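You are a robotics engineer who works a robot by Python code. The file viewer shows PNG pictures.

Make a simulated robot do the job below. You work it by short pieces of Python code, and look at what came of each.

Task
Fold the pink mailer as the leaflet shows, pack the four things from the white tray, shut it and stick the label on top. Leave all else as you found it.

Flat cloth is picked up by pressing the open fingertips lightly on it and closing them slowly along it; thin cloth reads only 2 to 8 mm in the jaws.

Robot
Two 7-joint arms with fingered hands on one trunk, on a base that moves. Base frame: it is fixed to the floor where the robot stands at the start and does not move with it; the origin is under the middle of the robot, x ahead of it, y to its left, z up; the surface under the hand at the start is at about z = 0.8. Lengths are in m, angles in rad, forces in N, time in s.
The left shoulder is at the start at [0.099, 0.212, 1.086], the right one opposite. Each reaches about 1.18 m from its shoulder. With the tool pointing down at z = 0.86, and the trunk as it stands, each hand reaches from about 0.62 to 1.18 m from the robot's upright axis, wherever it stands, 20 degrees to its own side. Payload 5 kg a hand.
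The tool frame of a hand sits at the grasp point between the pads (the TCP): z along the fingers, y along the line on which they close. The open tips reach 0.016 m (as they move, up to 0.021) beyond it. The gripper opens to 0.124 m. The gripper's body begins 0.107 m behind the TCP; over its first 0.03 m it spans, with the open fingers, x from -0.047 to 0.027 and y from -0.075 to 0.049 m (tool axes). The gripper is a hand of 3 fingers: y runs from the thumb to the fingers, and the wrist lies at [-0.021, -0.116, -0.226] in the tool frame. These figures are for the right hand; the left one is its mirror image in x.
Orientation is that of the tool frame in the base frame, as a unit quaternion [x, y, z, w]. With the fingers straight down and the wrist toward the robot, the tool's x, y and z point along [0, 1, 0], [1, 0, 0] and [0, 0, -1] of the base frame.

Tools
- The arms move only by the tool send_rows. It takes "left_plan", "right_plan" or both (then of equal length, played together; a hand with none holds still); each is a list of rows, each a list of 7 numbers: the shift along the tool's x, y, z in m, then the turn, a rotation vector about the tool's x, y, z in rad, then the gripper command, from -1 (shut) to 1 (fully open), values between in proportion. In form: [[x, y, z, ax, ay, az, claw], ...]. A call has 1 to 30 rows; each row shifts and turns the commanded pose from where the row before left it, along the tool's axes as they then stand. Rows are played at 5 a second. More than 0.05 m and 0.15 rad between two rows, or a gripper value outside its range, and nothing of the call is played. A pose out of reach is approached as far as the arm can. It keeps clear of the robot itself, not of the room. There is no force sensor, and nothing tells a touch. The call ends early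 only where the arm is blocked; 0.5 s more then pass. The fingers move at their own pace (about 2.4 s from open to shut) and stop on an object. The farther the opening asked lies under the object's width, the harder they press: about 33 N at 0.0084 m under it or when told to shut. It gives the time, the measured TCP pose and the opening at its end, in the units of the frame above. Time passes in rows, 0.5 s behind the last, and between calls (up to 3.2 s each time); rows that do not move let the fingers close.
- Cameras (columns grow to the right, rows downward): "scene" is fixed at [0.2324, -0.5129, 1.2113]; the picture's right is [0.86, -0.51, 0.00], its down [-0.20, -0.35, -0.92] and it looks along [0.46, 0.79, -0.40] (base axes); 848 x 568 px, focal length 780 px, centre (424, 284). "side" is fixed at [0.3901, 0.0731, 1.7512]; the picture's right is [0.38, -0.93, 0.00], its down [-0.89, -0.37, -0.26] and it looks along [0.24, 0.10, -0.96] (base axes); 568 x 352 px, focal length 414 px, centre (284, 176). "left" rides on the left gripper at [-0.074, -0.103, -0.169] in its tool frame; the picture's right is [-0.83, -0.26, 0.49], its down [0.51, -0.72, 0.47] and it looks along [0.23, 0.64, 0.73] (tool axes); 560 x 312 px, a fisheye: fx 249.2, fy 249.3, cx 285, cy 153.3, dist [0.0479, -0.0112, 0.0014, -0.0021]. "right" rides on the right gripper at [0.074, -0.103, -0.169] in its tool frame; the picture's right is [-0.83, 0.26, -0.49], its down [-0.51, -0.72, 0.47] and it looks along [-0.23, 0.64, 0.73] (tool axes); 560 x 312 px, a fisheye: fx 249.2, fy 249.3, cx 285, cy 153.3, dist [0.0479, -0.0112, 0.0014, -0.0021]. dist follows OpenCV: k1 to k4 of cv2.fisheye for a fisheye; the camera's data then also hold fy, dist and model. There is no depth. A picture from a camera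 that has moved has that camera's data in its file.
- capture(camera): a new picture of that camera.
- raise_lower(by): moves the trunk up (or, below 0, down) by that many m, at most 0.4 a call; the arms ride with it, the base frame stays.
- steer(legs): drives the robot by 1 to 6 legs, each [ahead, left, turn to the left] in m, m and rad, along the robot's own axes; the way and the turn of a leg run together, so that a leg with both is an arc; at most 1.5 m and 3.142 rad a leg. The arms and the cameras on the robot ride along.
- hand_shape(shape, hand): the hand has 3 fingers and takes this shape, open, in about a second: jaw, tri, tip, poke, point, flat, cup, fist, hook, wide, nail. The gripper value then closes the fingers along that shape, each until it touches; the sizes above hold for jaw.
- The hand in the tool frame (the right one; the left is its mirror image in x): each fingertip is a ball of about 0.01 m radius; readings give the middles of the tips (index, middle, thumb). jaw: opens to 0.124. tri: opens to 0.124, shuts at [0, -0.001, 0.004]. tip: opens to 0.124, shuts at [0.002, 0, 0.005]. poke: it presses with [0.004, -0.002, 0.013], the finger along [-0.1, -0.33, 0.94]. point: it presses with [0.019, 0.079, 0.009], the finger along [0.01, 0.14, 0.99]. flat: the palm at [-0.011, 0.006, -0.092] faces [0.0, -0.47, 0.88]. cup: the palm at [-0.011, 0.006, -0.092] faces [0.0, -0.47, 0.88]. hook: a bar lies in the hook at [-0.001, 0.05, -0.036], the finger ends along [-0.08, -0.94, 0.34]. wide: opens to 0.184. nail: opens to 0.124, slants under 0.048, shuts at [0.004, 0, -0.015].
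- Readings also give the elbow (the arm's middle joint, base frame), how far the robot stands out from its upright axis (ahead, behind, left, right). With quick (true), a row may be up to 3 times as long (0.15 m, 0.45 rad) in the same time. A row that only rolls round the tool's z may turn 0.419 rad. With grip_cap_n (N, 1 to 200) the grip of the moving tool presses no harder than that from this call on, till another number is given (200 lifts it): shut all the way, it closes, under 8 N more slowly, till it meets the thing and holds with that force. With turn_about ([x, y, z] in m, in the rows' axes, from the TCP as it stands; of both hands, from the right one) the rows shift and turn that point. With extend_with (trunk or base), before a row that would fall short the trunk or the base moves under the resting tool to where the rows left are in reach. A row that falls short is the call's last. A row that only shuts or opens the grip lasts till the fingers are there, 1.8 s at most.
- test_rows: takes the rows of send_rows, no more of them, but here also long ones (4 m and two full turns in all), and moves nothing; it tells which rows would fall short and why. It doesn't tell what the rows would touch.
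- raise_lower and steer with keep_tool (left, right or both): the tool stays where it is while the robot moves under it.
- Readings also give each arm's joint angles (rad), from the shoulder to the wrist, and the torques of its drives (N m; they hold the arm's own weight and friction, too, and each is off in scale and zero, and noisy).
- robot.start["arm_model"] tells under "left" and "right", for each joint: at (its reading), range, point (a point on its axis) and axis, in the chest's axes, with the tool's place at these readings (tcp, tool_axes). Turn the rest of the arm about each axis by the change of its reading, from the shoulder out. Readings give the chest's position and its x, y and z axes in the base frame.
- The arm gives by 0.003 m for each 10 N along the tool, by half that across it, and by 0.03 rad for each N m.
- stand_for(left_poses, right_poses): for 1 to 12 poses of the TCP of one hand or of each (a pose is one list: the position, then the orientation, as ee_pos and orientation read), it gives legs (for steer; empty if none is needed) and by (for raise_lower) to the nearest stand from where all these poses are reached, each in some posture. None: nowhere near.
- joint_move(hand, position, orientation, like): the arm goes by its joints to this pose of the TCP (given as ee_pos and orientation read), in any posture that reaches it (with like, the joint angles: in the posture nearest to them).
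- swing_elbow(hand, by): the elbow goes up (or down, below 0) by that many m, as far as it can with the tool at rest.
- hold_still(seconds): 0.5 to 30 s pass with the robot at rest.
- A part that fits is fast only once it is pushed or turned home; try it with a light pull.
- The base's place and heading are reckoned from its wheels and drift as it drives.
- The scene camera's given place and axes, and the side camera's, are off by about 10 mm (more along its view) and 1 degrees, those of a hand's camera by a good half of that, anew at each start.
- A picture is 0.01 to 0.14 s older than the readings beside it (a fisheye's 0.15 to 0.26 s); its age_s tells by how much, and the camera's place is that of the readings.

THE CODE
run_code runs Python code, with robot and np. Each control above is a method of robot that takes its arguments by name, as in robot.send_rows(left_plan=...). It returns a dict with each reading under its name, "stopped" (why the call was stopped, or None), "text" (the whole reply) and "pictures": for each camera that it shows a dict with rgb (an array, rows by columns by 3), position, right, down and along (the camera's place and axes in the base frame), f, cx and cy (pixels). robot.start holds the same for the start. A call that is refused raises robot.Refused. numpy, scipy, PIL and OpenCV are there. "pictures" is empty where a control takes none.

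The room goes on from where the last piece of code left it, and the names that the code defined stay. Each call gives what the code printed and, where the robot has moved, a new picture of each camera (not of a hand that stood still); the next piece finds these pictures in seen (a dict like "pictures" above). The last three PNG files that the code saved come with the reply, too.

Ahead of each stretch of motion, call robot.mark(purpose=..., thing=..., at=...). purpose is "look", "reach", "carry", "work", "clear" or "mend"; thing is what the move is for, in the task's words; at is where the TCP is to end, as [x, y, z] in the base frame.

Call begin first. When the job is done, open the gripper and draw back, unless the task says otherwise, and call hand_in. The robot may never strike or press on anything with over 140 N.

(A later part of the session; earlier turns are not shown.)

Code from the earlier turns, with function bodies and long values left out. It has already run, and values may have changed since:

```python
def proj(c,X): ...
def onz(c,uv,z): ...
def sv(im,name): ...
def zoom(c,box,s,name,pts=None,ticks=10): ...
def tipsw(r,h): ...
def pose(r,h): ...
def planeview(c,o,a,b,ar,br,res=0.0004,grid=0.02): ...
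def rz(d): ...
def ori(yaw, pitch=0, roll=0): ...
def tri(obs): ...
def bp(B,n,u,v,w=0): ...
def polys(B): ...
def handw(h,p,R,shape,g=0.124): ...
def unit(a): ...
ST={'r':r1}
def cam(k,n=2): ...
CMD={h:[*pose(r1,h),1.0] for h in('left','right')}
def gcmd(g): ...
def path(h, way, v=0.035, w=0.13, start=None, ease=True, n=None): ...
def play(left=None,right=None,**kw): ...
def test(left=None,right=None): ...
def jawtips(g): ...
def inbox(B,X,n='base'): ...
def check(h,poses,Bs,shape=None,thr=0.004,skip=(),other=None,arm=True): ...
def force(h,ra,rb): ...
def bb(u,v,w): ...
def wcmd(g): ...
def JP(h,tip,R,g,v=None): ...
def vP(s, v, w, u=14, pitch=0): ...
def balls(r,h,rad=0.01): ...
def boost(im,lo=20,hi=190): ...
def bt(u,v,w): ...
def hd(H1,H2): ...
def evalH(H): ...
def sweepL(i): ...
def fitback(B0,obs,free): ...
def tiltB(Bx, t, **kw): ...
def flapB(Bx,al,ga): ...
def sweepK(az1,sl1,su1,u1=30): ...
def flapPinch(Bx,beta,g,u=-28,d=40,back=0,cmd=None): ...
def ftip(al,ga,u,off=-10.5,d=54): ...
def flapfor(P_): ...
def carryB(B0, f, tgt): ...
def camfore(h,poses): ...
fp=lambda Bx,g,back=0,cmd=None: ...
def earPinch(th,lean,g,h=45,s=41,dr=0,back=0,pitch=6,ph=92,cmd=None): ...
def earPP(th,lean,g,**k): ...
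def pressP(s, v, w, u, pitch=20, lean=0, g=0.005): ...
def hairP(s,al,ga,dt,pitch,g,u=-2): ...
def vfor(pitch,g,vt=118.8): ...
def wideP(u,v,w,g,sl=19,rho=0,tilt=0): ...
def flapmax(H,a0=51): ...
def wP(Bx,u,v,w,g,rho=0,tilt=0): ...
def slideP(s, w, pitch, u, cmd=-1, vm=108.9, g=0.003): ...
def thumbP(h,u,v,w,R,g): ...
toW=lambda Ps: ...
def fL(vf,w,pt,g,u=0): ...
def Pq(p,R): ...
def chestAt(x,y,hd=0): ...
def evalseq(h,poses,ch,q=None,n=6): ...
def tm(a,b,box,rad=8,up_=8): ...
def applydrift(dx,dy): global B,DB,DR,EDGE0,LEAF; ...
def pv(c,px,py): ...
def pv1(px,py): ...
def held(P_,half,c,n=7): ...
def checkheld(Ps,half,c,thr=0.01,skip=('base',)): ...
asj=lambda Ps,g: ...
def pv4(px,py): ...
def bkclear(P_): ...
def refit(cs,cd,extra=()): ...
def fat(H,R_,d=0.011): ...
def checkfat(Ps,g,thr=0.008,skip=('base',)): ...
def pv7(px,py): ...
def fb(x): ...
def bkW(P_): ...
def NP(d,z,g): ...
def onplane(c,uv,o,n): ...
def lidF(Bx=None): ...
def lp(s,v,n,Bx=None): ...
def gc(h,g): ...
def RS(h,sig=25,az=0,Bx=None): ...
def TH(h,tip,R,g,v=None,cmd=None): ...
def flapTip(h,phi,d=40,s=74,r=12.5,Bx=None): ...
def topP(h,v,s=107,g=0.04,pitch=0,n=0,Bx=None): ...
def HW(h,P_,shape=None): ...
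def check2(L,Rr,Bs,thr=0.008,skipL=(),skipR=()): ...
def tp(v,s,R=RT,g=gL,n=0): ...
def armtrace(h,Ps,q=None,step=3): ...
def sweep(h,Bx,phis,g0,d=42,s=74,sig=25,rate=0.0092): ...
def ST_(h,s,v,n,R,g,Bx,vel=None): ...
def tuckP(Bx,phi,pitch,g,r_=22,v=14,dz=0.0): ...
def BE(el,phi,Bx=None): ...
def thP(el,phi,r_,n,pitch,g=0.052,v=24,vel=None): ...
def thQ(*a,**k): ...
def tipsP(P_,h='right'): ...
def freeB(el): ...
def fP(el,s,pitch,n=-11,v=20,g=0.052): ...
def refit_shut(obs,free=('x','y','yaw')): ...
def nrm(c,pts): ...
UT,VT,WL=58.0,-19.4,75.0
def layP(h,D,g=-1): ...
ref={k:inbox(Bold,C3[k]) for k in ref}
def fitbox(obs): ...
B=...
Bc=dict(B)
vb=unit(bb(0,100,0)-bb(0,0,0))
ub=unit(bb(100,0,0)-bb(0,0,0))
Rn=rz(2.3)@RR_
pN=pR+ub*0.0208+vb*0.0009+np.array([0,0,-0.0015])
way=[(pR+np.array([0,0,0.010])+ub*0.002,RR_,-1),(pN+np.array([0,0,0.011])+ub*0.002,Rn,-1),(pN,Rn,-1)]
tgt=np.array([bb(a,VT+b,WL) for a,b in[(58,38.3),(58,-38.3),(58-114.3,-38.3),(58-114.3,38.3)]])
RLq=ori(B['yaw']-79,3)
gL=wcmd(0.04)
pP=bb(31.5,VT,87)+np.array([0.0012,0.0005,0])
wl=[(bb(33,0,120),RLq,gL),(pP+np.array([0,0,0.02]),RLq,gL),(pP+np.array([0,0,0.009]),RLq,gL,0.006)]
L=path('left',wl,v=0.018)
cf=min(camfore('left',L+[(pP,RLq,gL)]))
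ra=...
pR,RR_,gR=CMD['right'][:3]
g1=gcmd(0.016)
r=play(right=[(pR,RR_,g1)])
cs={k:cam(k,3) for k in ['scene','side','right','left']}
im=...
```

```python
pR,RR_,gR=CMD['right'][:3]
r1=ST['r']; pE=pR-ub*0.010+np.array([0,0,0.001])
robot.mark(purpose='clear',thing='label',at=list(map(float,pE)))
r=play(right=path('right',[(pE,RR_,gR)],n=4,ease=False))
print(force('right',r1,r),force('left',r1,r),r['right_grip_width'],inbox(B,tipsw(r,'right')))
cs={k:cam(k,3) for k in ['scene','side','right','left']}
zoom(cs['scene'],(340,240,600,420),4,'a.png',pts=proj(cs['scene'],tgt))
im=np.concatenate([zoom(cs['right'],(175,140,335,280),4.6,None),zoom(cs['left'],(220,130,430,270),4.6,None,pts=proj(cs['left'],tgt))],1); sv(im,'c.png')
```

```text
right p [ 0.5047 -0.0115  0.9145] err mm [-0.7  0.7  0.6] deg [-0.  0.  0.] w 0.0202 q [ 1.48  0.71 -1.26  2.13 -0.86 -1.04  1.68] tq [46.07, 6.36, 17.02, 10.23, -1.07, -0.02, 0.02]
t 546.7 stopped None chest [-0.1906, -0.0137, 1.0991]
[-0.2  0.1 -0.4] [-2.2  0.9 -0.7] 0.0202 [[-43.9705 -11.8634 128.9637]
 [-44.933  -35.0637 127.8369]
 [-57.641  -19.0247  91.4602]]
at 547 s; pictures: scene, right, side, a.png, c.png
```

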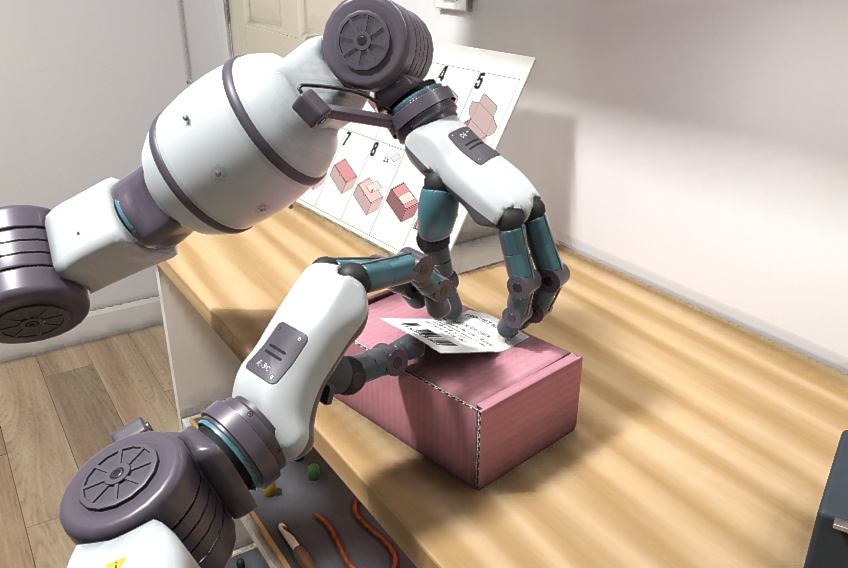

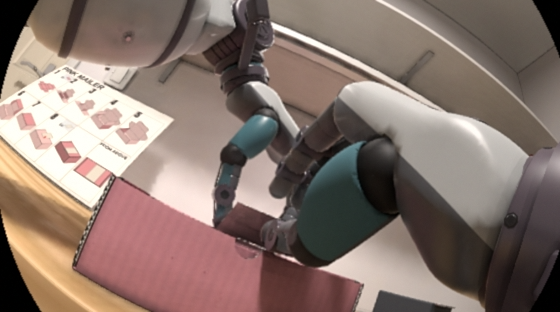

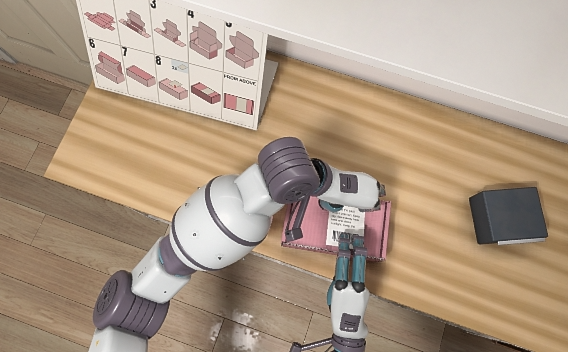

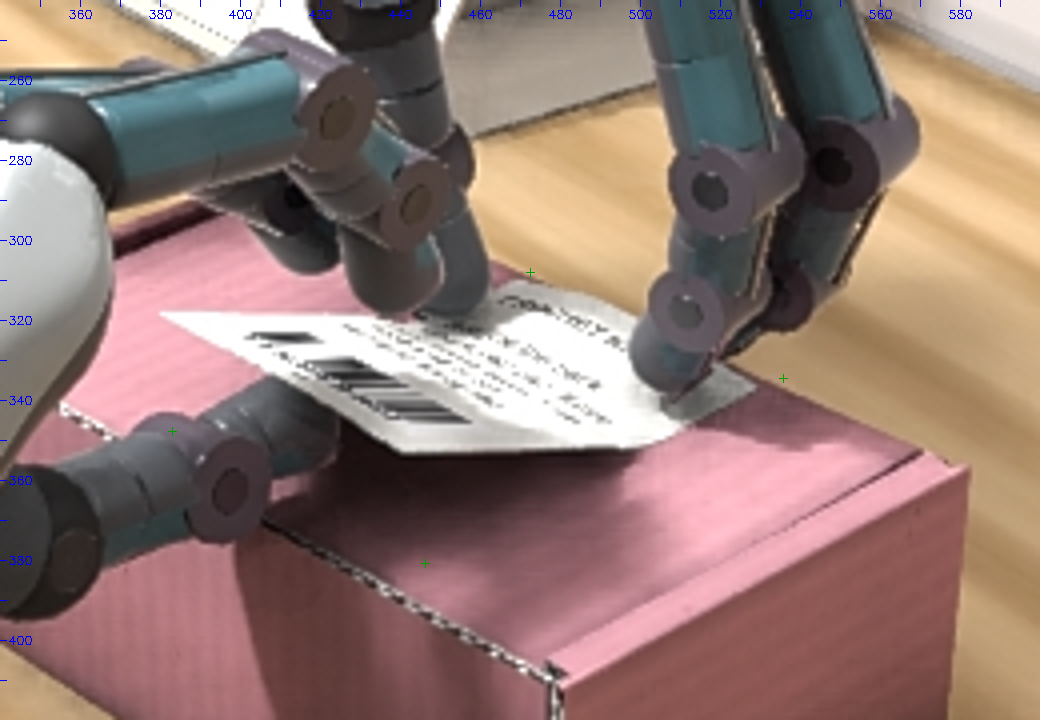

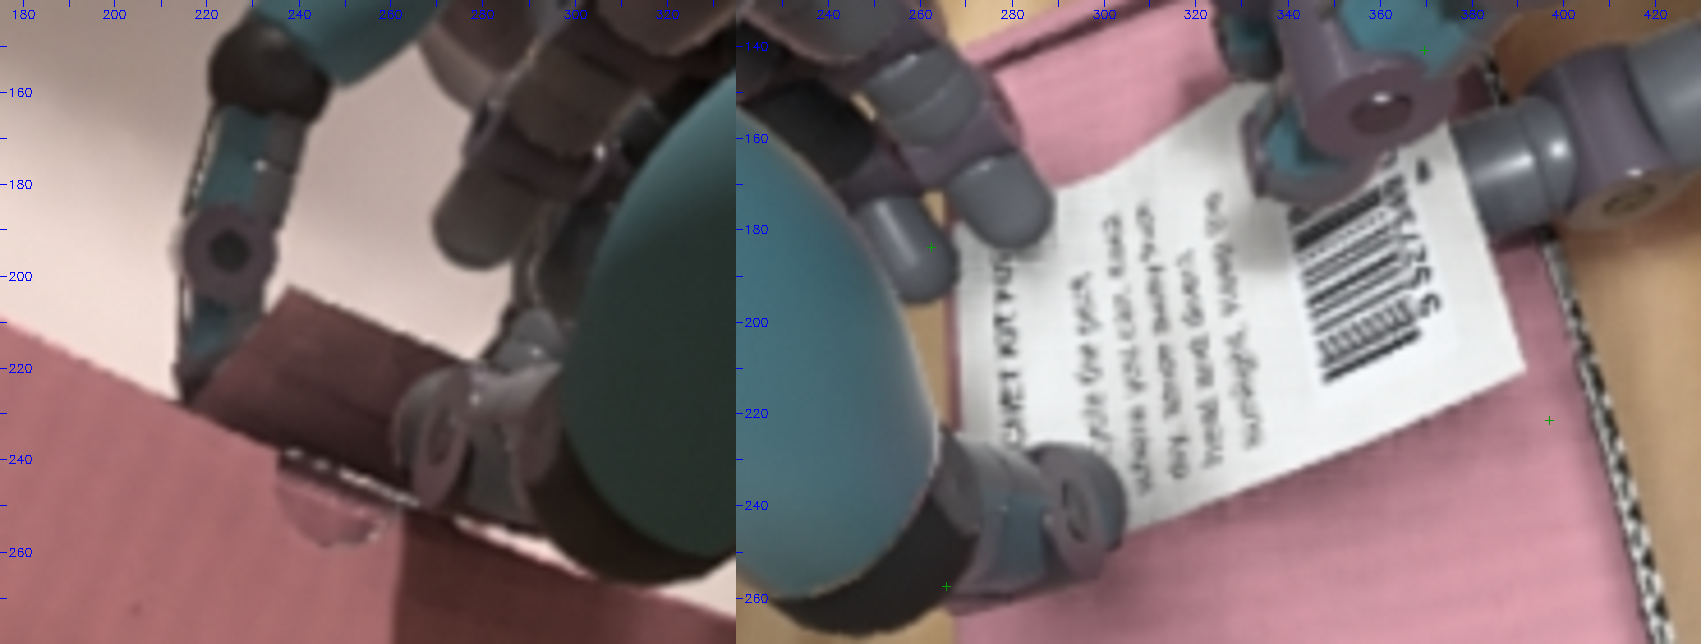

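```python
pL,RL,gL=CMD['left'][:3]; r2=ST['r']
th=tipsw(r2,'left')[2]
RLn=ori(B['yaw']-79,1.0); Rd=RLn@RL.T
pLn=th+Rd@(pose(r2,'left')[0]-th)+(pL-pose(r2,'left')[0])+np.array([0,0,-0.0045])+ub*0.002
robot.mark(purpose='work',thing='label: hold it down on the lid',at=list(map(float,pLn)))
r=play(left=path('left',[(pLn,RLn,gL)],n=3,ease=False))
print(force('left',ra,r),inbox(B,tipsw(r,'left')),np.round(r['left_fingertips'],4))
cs={k:cam(k,3) for k in ['scene','side','right','left']}
zoom(cs['scene'],(340,240,600,500),4,'a.png',pts=proj(cs['scene'],tgt))
zoom(cs['side'],(275,180,400,275),8,'b.png')
im=np.concatenate([zoom(cs['right'],(175,140,335,280),4.6,None),zoom(cs['left'],(220,130,430,270),4.6,None,pts=proj(cs['left'],tgt))],1); sv(im,'c.png')
```

```text
left p [0.5887 0.0085 0.8916] err mm [-1.9 -1.9  9.4] deg [ 0.1 -0.1  0.2] w 0.04 q [ 1.68  0.35 -0.62  1.46  1.16 -1.55 -0.39] tq [30.87, 5.58, 8.4, 4.5, -1.02, -0.95, -0.5]
t 547.9 stopped None chest [-0.1901, -0.0141, 1.0986]
[ 0.4 -1.7 16.2] [[ 29.709  -51.2952  86.344 ]
 [ 54.5871 -46.683   86.309 ]
 [ 26.7845   6.7747  87.8906]] [[-0.0087  0.0294  0.0049]
 [ 0.0166  0.0297  0.005 ]
 [-0.0003 -0.0281  0.0024]]
at 548 s; pictures: scene, left, side, a.png, b.png, c.png
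```

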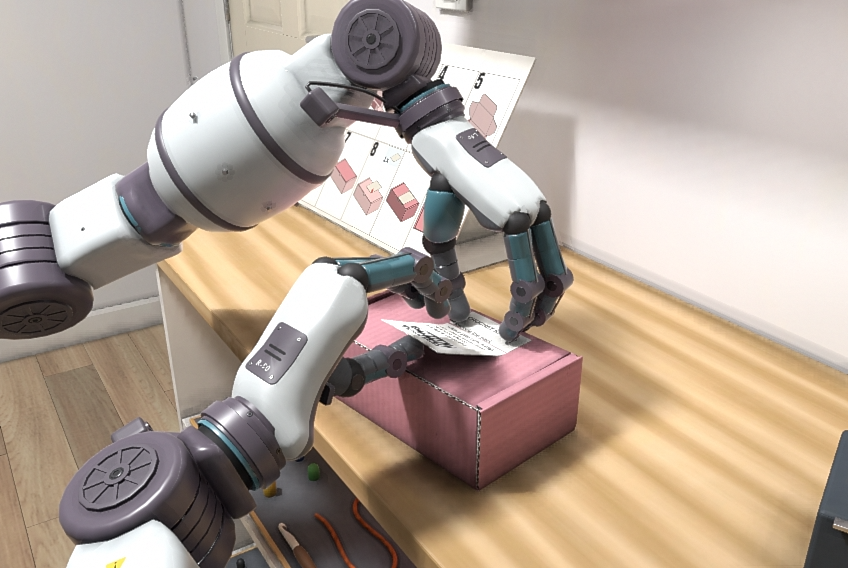

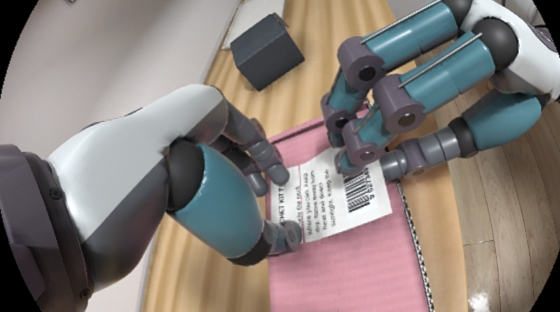

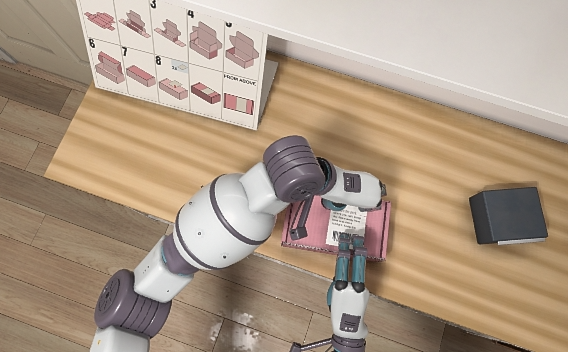

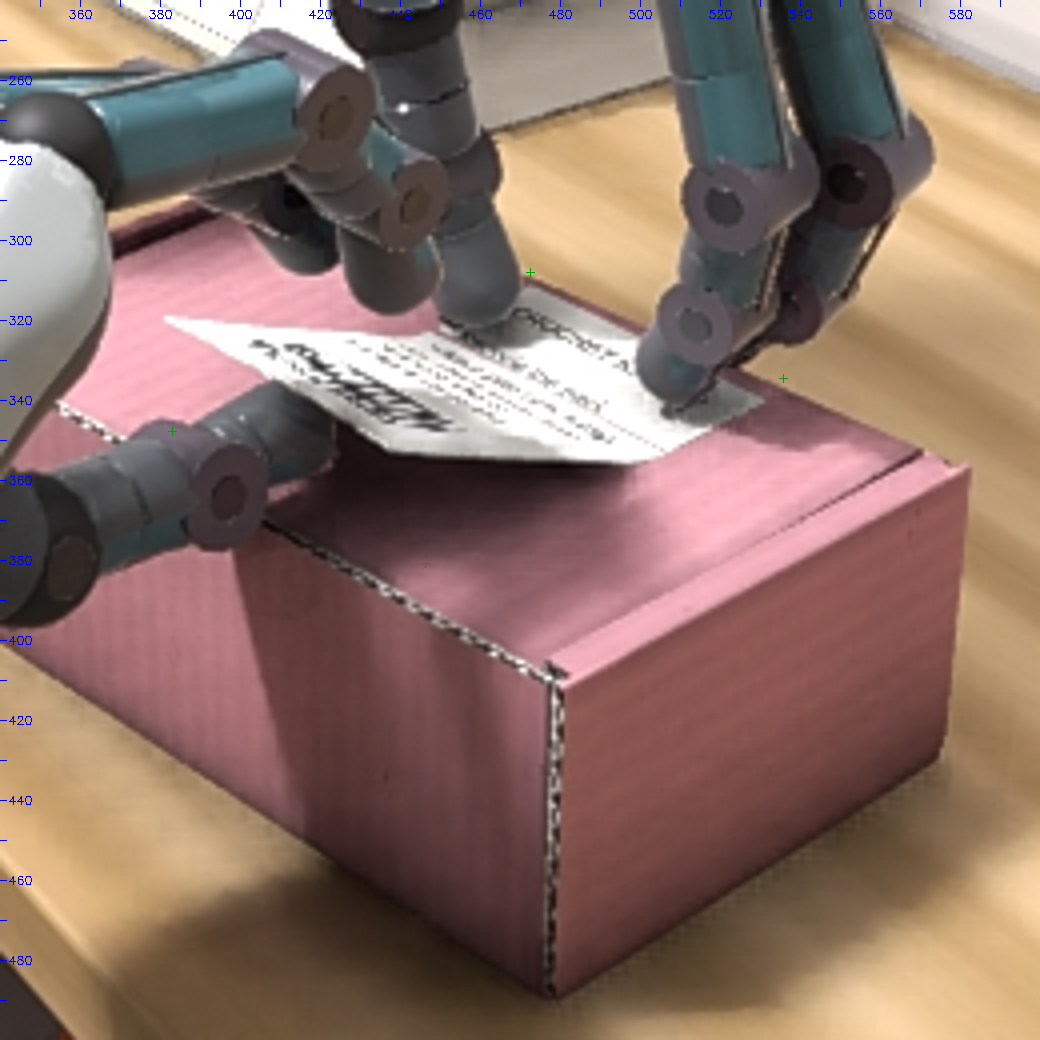

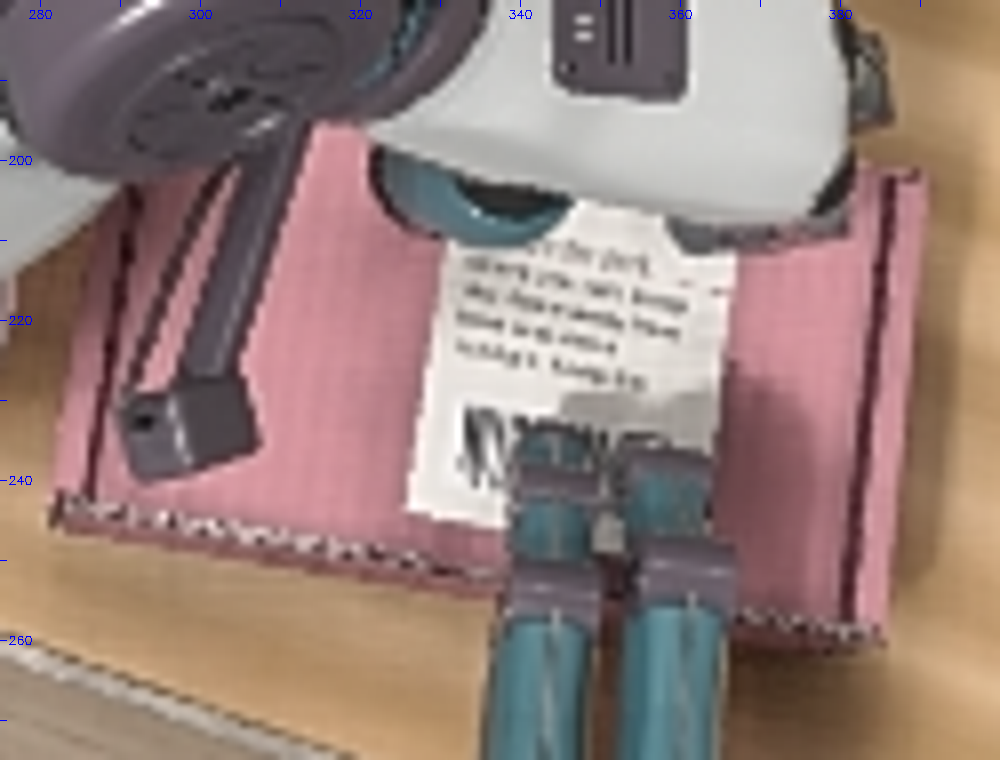

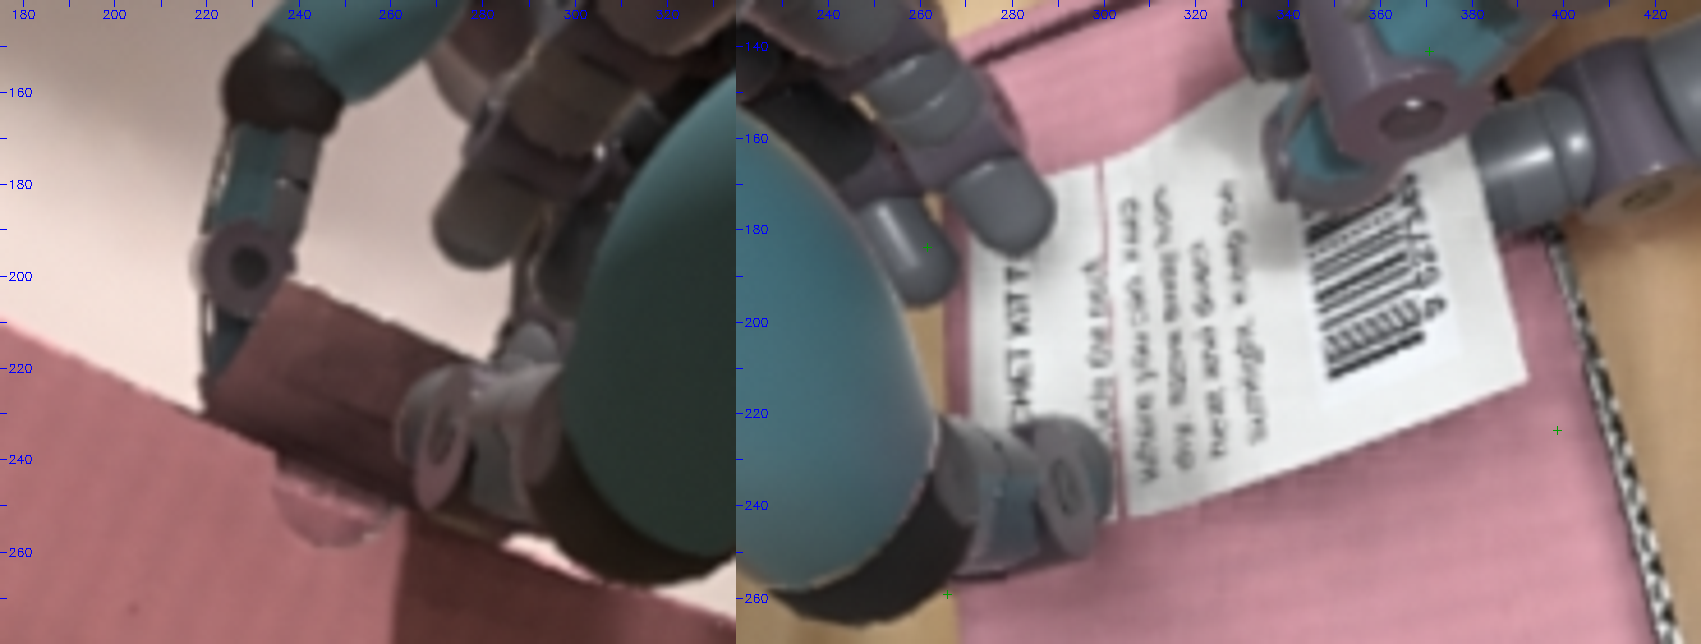

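```python
B=fitbox([(cs['scene'],'BR',(582.5,357)),(cs['scene'],'FR',(481,412)),(cs['side'],'BR',(391,201)),(cs['side'],'FR',(385.5,259.8)),(cs['side'],'FL',(281.8,242.5))]); Bc=dict(B)
vb=unit(bb(0,100,0)-bb(0,0,0)); ub=unit(bb(100,0,0)-bb(0,0,0))
print(inbox(B,tipsw(ST['r'],'right')))
tgt=np.array([bb(a,VT+b,WL) for a,b in[(58,38.3),(58,-38.3),(58-114.3,-38.3),(58-114.3,38.3)]])
pR,RR_,gR=CMD['right'][:3]
r1=ST['r']; pE=pR-ub*0.009
robot.mark(purpose='clear',thing='label',at=list(map(float,pE)))
r=play(right=path('right',[(pE,RR_,gR)],n=3,ease=False))
print(force('right',r1,r),force('left',r1,r),r['right_grip_width'],inbox(B,tipsw(r,'right')))
cs={k:cam(k,3) for k in ['scene','side','right','left']}
zoom(cs['scene'],(340,240,600,420),4,'a.png',pts=proj(cs['scene'],np.r_[tgt,[bp(B,'base',*ref[k]) for k in('BR','FR')]]))
im=np.concatenate([zoom(cs['right'],(175,140,335,280),4.6,None),zoom(cs['left'],(220,130,430,270),4.6,None,pts=proj(cs['left'],tgt))],1); sv(im,'c.png')
```

```text
[ 0.5482  0.0203 12.8077] [ 0.5 -0.4 -0.3  0.1  0.4 -0.1 -0.2 -0.2 -0.2  0.5]
[[-39.8511 -13.1623 128.8637]
 [-40.3319 -36.3775 127.7369]
 [-53.1542 -20.3534  90.4548]]
right p [ 0.4964 -0.0114  0.9132] err mm [-0.3  2.8 -0.7] deg [-0.2  0.   0.1] w 0.0182 q [ 1.47  0.72 -1.26  2.15 -0.87 -1.04  1.67] tq [44.8, 6.54, 17.56, 10.18, -1.1, -0.1, 0.14]
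t 549.7 stopped None chest [-0.191, -0.0121, 1.099]
[-0.6 -0.3  0.8] [-3.   8.3 -0.2] 0.0182 [[-47.847  -11.2782 127.6284]
 [-48.3135 -34.498  126.5931]
 [-60.5902 -18.3902  93.6011]]
at 550 s; pictures: scene, right, left, side, a.png, c.png
```

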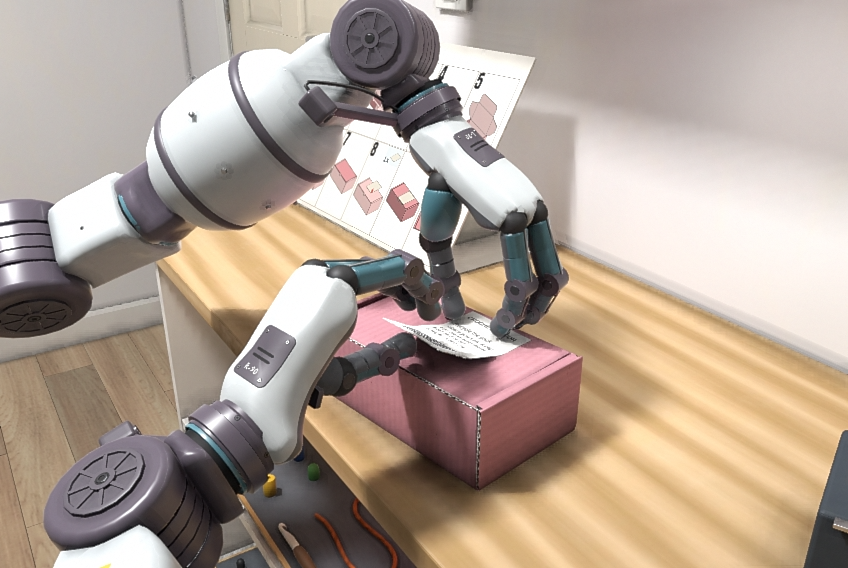

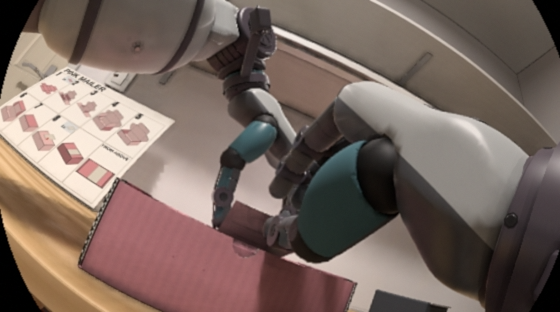

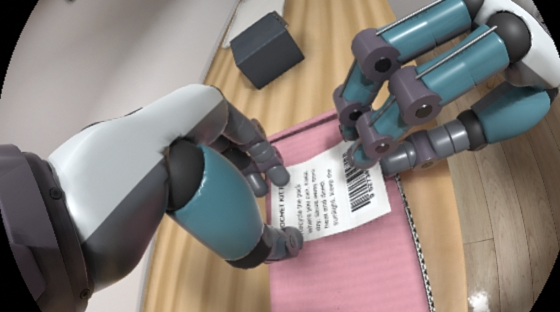

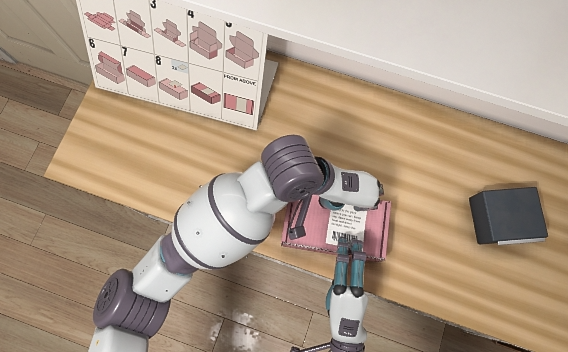

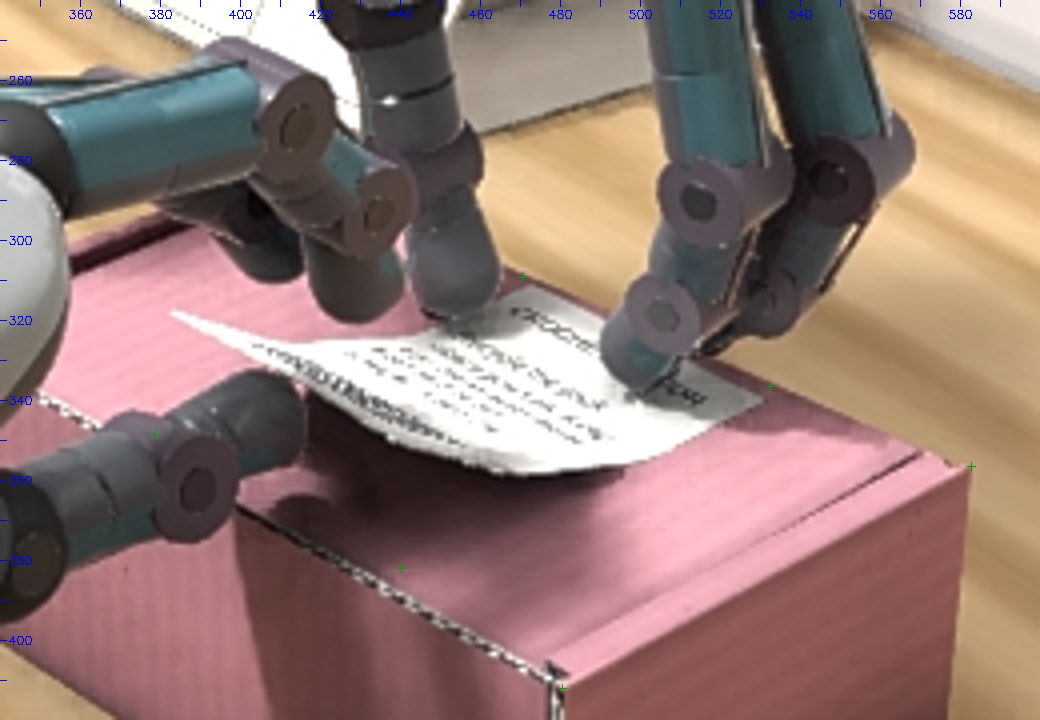

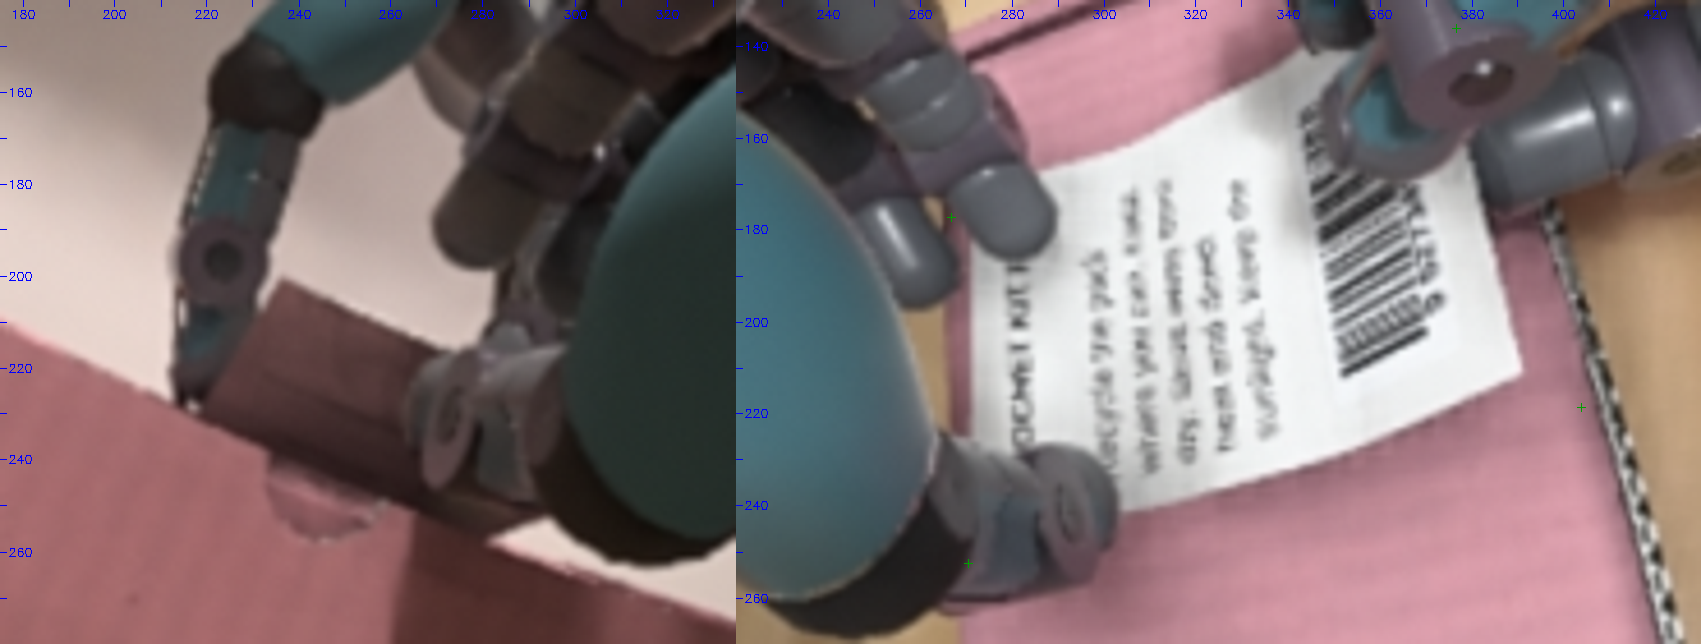

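```python
r=ST['r']; print(inbox(B,tipsw(r,'left')),pose(r,'left')[0]-CMD['left'][0])
for k,o in {'fr':[(cs['scene'],(531,340)),(cs['left'],(270.8,174))],'fl':[(cs['scene'],(471,312.3)),(cs['left'],(272,250))],'nl':[(cs['scene'],(382.5,317.5)),(cs['left'],(391,211.5)),(cs['side'],(326,243))]}.items():
    X_,e=tri(o); print(k,np.round(inbox(B,X_),1),e)
print(inbox(B,onz(cs['scene'],(531,340),0.8008+0.0752)[0]),inbox(B,onz(cs['scene'],(471,312.3),0.8008+0.0752)[0]))
def wP(u,v,w,pitch=12,g=0.124,vel=None,gc_=None):
    P_=JP('right',bb(u,v,w),ori(B['yaw'],pitch),g); return (P_[0],P_[1],P_[2] if gc_ is None else gc_)+((vel,) if vel else ())
way1=[wP(-58,-23,142,62,0.035),wP(-50,-23,142,38,0.075),wP(-25,-23,128,14,0.118)]
R1=path('right',way1,v=0.022,w=0.1)
way2=[wP(4,VT-3,100,14,0.118),wP(6,VT-3,83,14,0.118),wP(-52,VT-3,83,14,0.118)]
R2=path('right',way2,v=0.015,start=R1[-1])
print(len(R1),len(R2))
HL=handw('left',*pose(r,'left'),'jaw',0.04)
check('right',R1+R2,Bc,thr=0.02,other=HL); print(min(camfore('right',R1+R2)))
test(right=R1+R2); armtrace('right',R1+R2,step=5);
```

```text
[[ 33.2026 -41.2461  86.2936]
 [ 58.8274 -38.9979  86.8244]
 [ 30.05    13.1892  87.1302]] [-0.0021  0.0029  0.0091]
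fr [ 53.1 -60.   74.4] [0.2, 0.2]
fl [56.8 16.7 73.4] [0.5, 0.6]
nl [-50.8  19.5 102.8] [0.1, 1.1, 0.4]
[ 51.7268 -60.9622  75.1664] [53.2411 13.9389 75.1664]
12 9
right 21 {'thumb/front': (9.5, 0), 'thumb/lid': (10.5, 0), 'thumb/tuck': (10.5, 0), 'index/lid': (-1.7, 16), 'middle/lid': (-2.1, 16), 'index/other': (14.6, 15), 'middle/other': (12.1, 15), 'index/tuck': (-0.4, 20), 'middle/tuck': (-0.5, 20), 'index/front': (2.0, 20), 'middle/front': (2.1, 20)}
   q range [ 1.49  0.63 -1.27  2.07 -0.78 -1.5   1.09] [ 1.88  0.73 -1.16  2.3   0.66 -1.07  1.61]
112
every row is in reach
right fingertips at the last pose, as now bent (base frame): [[0.45, -0.013, 0.871], [0.455, -0.035, 0.872], [0.417, -0.028, 0.865]]
0 elbow [ 0.118 -0.517  0.847] wrist [ 0.253 -0.097  0.887] dcam 0.35 [ 1.49  0.72 -1.26  2.18 -0.78 -1.07  1.61]
5 elbow [ 0.161 -0.517  0.913] wrist [ 0.24  -0.091  1.004] dcam 0.284 [ 1.69  0.72 -1.23  2.3  -0.04 -1.3   1.27]
10 elbow [ 0.204 -0.492  0.971] wrist [ 0.297 -0.079  1.1  ] dcam 0.224 [ 1.87  0.66 -1.17  2.17  0.6  -1.48  1.11]
15 elbow [ 0.209 -0.481  0.962] wrist [ 0.333 -0.07   1.069] dcam 0.237 [ 1.85  0.63 -1.21  2.07  0.6  -1.41  1.09]
20 elbow [ 0.192 -0.505  0.962] wrist [ 0.278 -0.082  1.062] dcam 0.234 [ 1.84  0.69 -1.23  2.22  0.58 -1.47  1.17]
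at 550 s; pictures: scene, side
```

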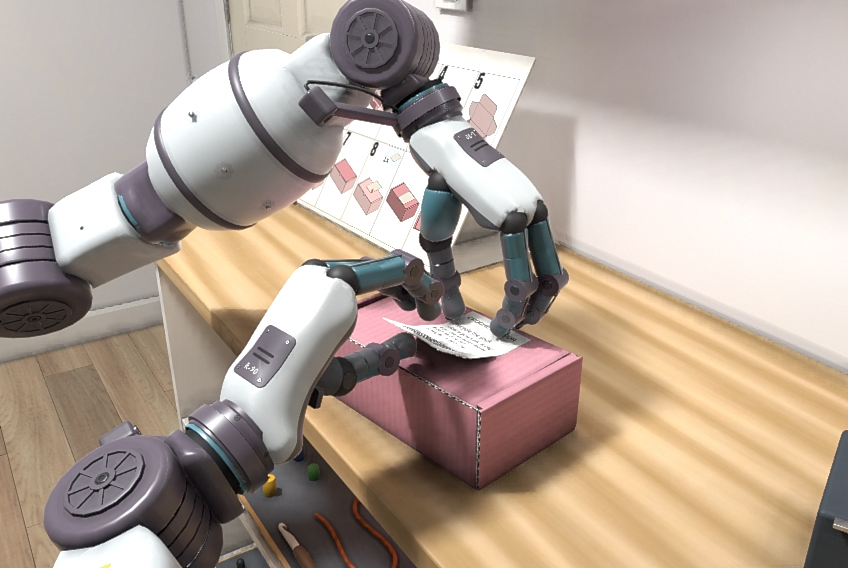

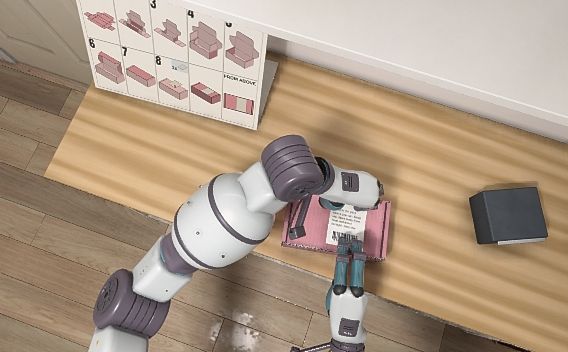

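```python
cs={k:cam(k,6) for k in ['scene','side','left']}
ims=[planeview(cs[k],bb(0,0,WL),-vb,-ub,(-0.05,0.115),(-0.08,0.075),0.0003,grid=0.01) for k in ['scene','left','side']]
sv(np.concatenate(ims,1),'a.png')
```

```text
at 550 s; pictures: a.png
```

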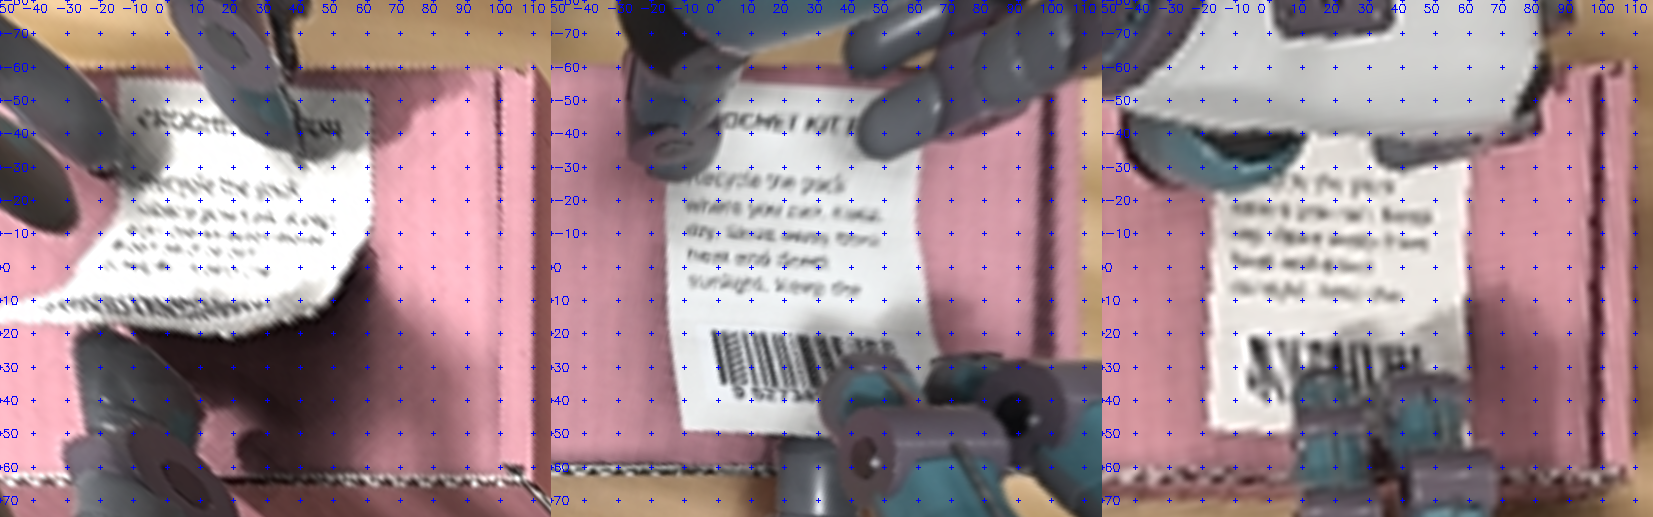

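```python
pL,RL,gL=CMD['left'][:3]
RLh=ori(B['yaw']-72,7); gh=wcmd(0.012); pH=bb(15,77,87)
wl=[(pL+np.array([0,0,0.026]),RL,gL),(bb(18,70,112),RLh,gh),(bb(15,77,98),RLh,gh),(pH,RLh,gh,0.005)]
way1=[wP(-58,-23,142,62,0.035),wP(-50,-27,142,38,0.075),wP(-25,-33,130,12,0.122)]
R1=path('right',way1,v=0.022,w=0.1)
L=path('left',wl,v=0.02,n=len(R1))
st1=[wP(46,-39,104,11,0.122),wP(48,-39,83,11,0.122),wP(-53,-35,83,11,0.122)]
st2=[wP(-45,-25,100,11,0.122),wP(44,-3,98,11,0.122),wP(50,-3,83,11,0.122),wP(-52,1,83,11,0.122)]
R2=path('right',st1+st2,v=0.015,start=R1[-1])
check('right',R1,Bc,thr=0.02,other=[handw('left',a,b,'jaw',0.04) for a,b,c in L])
check('right',R2,Bc,thr=0.015,other=handw('left',pH+np.array([0,0,0.006]),RLh,'jaw',0.012))
print(min(camfore('right',R1+R2)),min(camfore('left',L)))
test(left=L,right=R1+R2)
```

```text
right 12 {'thumb/front': (9.6, 0), 'thumb/lid': (10.6, 0), 'thumb/tuck': (10.6, 0)}
   q range [ 1.49  0.66 -1.27  2.14 -0.78 -1.5   1.08] [ 1.9   0.73 -1.16  2.3   0.71 -1.07  1.61]
right 30 {'index/lid': (-1.6, 6), 'middle/lid': (-2.2, 6), 'index/back': (5.7, 6), 'middle/back': (4.8, 6), 'thumb/front': (12.4, 6), 'index/front': (2.0, 29), 'index/tuck': (-0.3, 29), 'middle/front': (2.0, 29), 'middle/tuck': (-0.5, 29), 'index/other': (5.7, 22), 'palm/other': (8.8, 21)}
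   q range [ 1.81  0.54 -1.26  1.93  0.64 -1.53  0.97] [ 1.9   0.69 -1.09  2.2   0.68 -1.39  1.19]
112 93
every row is in reach
left fingertips at the last pose, as now bent (base frame): [[0.549, 0.073, 0.886], [0.572, 0.084, 0.886], [0.528, 0.124, 0.88]]
right fingertips at the last pose, as now bent (base frame): [[0.443, 0.01, 0.873], [0.448, -0.013, 0.874], [0.41, -0.006, 0.868]]
at 550 s; pictures: scene, side
```

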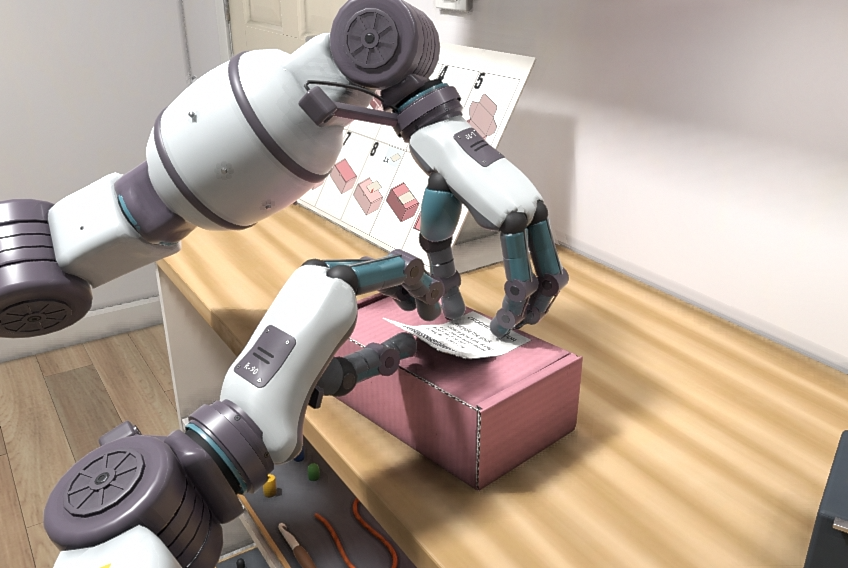

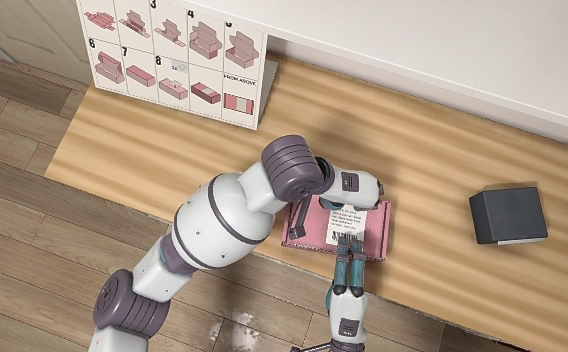

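```python
RLh=ori(B['yaw']-72,22); gh=wcmd(0.008); pH=bb(15,72,90.5)
wl=[(pL+np.array([0,0,0.026]),RL,gL),(bb(18,66,120),RLh,gh),(bb(15,72,103),RLh,gh),(pH,RLh,gh,0.005)]
L=path('left',wl,v=0.02,n=len(R1)+1)
check('right',R2,Bc,thr=0.03,skip=tuple(polys(Bc)),other=handw('left',pH+np.array([0,0,0.006]),RLh,'jaw',0.008))
print(min(camfore('left',L)), np.round(inbox(B,pH+jawtips(0.008)*[-1,1,1]@RLh.T),1))
robot.mark(purpose='reach',thing='label: to smooth it down',at=list(map(float,R1[-1][0])))
r=play(left=L,right=R1)
print(inbox(B,tipsw(r,'left')),inbox(B,tipsw(r,'right')))
cs={k:cam(k,3) for k in ['scene','side','right','left']}
ims=[planeview(cs[k],bb(0,0,WL),-vb,-ub,(-0.05,0.115),(-0.08,0.075),0.0003,grid=0.01) for k in ['scene','left','side']]
sv(np.concatenate(ims,1),'a.png')
```

```text
right 30 {'index/other': (13.3, 22), 'palm/other': (19.0, 21)}
   q range [ 1.81  0.54 -1.26  1.93  0.64 -1.53  0.97] [ 1.9   0.69 -1.09  2.2   0.68 -1.39  1.19]
93 [[11.8 55.8 90.9]
 [34.9 62.5 91.5]
 [11.4 83.2 80.9]]
left p [0.5451 0.0955 0.8953] err mm [-1.8  1.6  4. ] deg [-0.1 -0.3  0.1] w 0.0081 q [ 1.38  0.52 -0.34  1.76  1.28 -1.31 -0.41] tq [29.77, 9.2, 10.4, 7.57, 0.02, 0.05, -0.08]
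right p [ 0.4616 -0.031   0.9199] err mm [-0.4 -1.5 -0.6] deg [ 0.2  0.2 -0.2] w 0.121 q [ 1.89  0.66 -1.14  2.14  0.71 -1.51  1.08] tq [52.02, 1.87, 18.62, 2.89, -1.02, 0.67, 0.11]
t 553.7 stopped None chest [-0.1902, -0.0148, 1.0992]
[[ 9.4051 57.3364 94.0848]
 [33.3769 65.1057 94.3085]
 [10.1165 84.569  86.3498]] [[ -26.2428  -22.061   129.5319]
 [ -25.3165  -47.5644  129.4339]
 [-165.9846  -30.5338  102.377 ]]
at 554 s; pictures: scene, right, left, side, a.png
```

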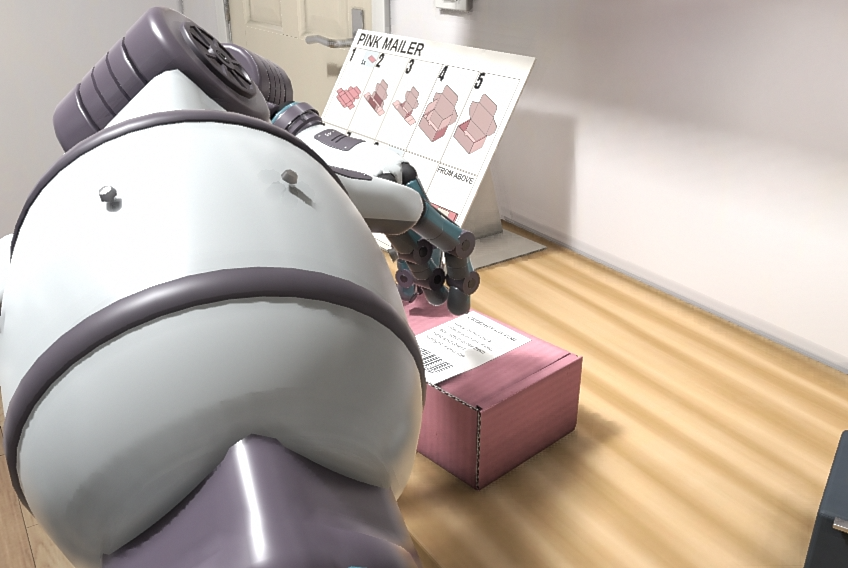

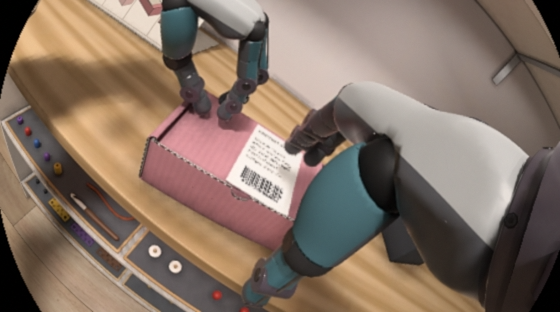

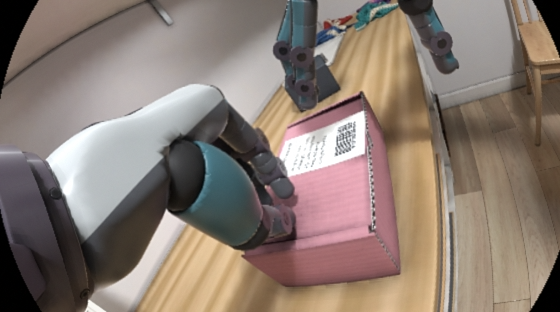

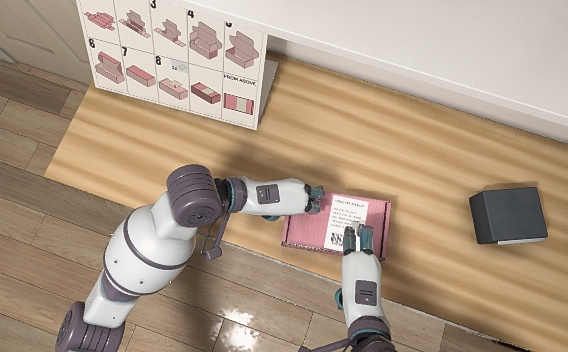

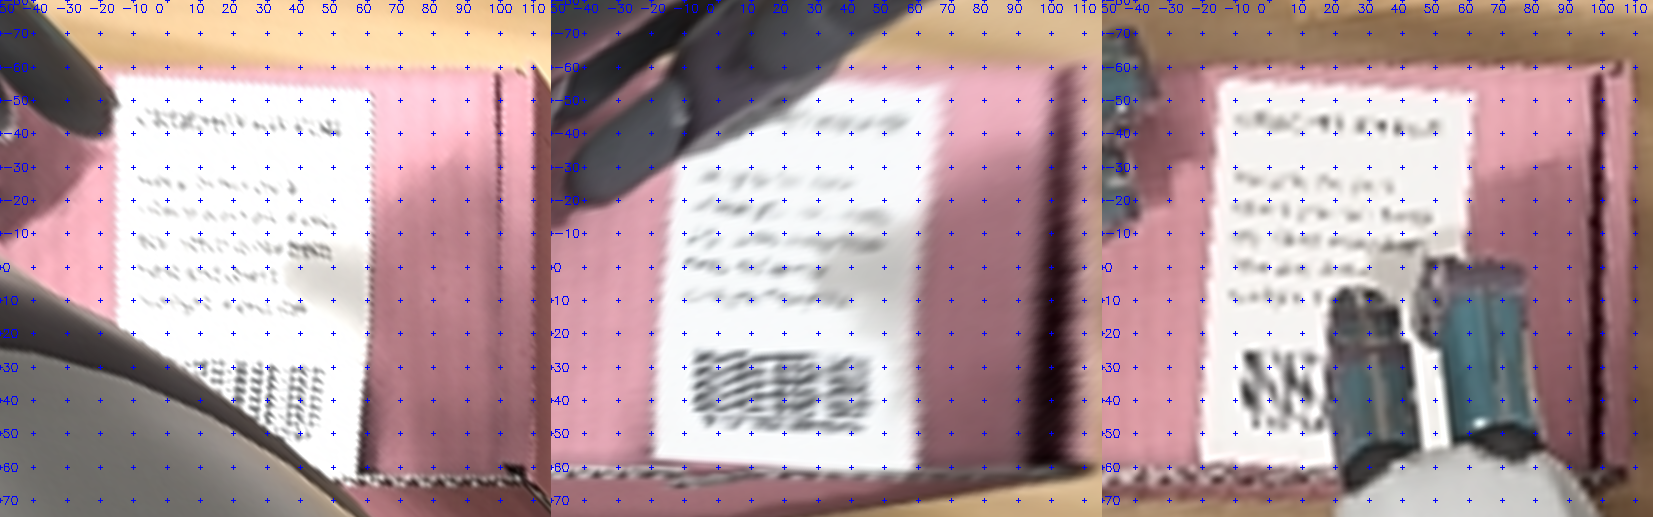

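```python
way=[wP(30,-40,108,11,0.122),wP(38,-40,94,11,0.122),wP(38,-40,88,11,0.122,vel=0.006)]
robot.mark(purpose='work',thing='label: smooth it down',at=list(map(float,wP(45,-40,82,11,0.122)[0])))
r=play(right=path('right',way,v=0.02)); rb=r
print(inbox(B,tipsw(r,'right')))
r=play(right=path('right',[wP(38,-40,82.5,11,0.122)],n=2,ease=False)+[wP(41,-40,82.5,11,0.122),wP(44.5,-40,82.5,11,0.122)])
print(force('right',rb,r),inbox(B,tipsw(r,'right')))
cs={k:cam(k,3) for k in ['scene','side','right','left']}
ims=[planeview(cs[k],bb(0,0,WL),-vb,-ub,(-0.05,0.115),(-0.08,0.075),0.0003,grid=0.01) for k in ['scene','right','side']]
sv(np.concatenate(ims,1),'a.png')
zoom(cs['left'],(250,70,420,220),6,'b.png');
```

```text
right p [ 0.5238 -0.0237  0.8793] err mm [-1.  -1.3 -0.4] deg [0.1 0.2 0. ] w 0.1209 q [ 1.86  0.61 -1.17  1.97  0.67 -1.4   1.  ] tq [57.86, 3.04, 19.2, 4.75, -0.87, 0.83, 0.16]
t 555.2 stopped None chest [-0.1901, -0.0149, 1.0994]
[[  36.1626  -28.4412   87.7169]
 [  37.1888  -53.9408   87.6353]
 [-103.9924  -37.5046   62.9915]]
right p [ 0.531  -0.0205  0.876 ] err mm [-0.1  0.4  1.8] deg [ 0.1 -0.7 -0.1] w 0.1205 q [ 1.85  0.6  -1.18  1.95  0.65 -1.38  1.  ] tq [52.88, 3.78, 17.74, 3.09, -0.47, 0.46, 0.07]
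t 556.5 stopped None chest [-0.1906, -0.015, 1.0995]
[-2.9 -0.9  5. ] [[ 43.7738 -26.9926  85.3414]
 [ 44.7561 -51.1933  85.8901]
 [-96.0415 -35.93    58.7189]]
at 557 s; pictures: scene, right, side, a.png, b.png
```

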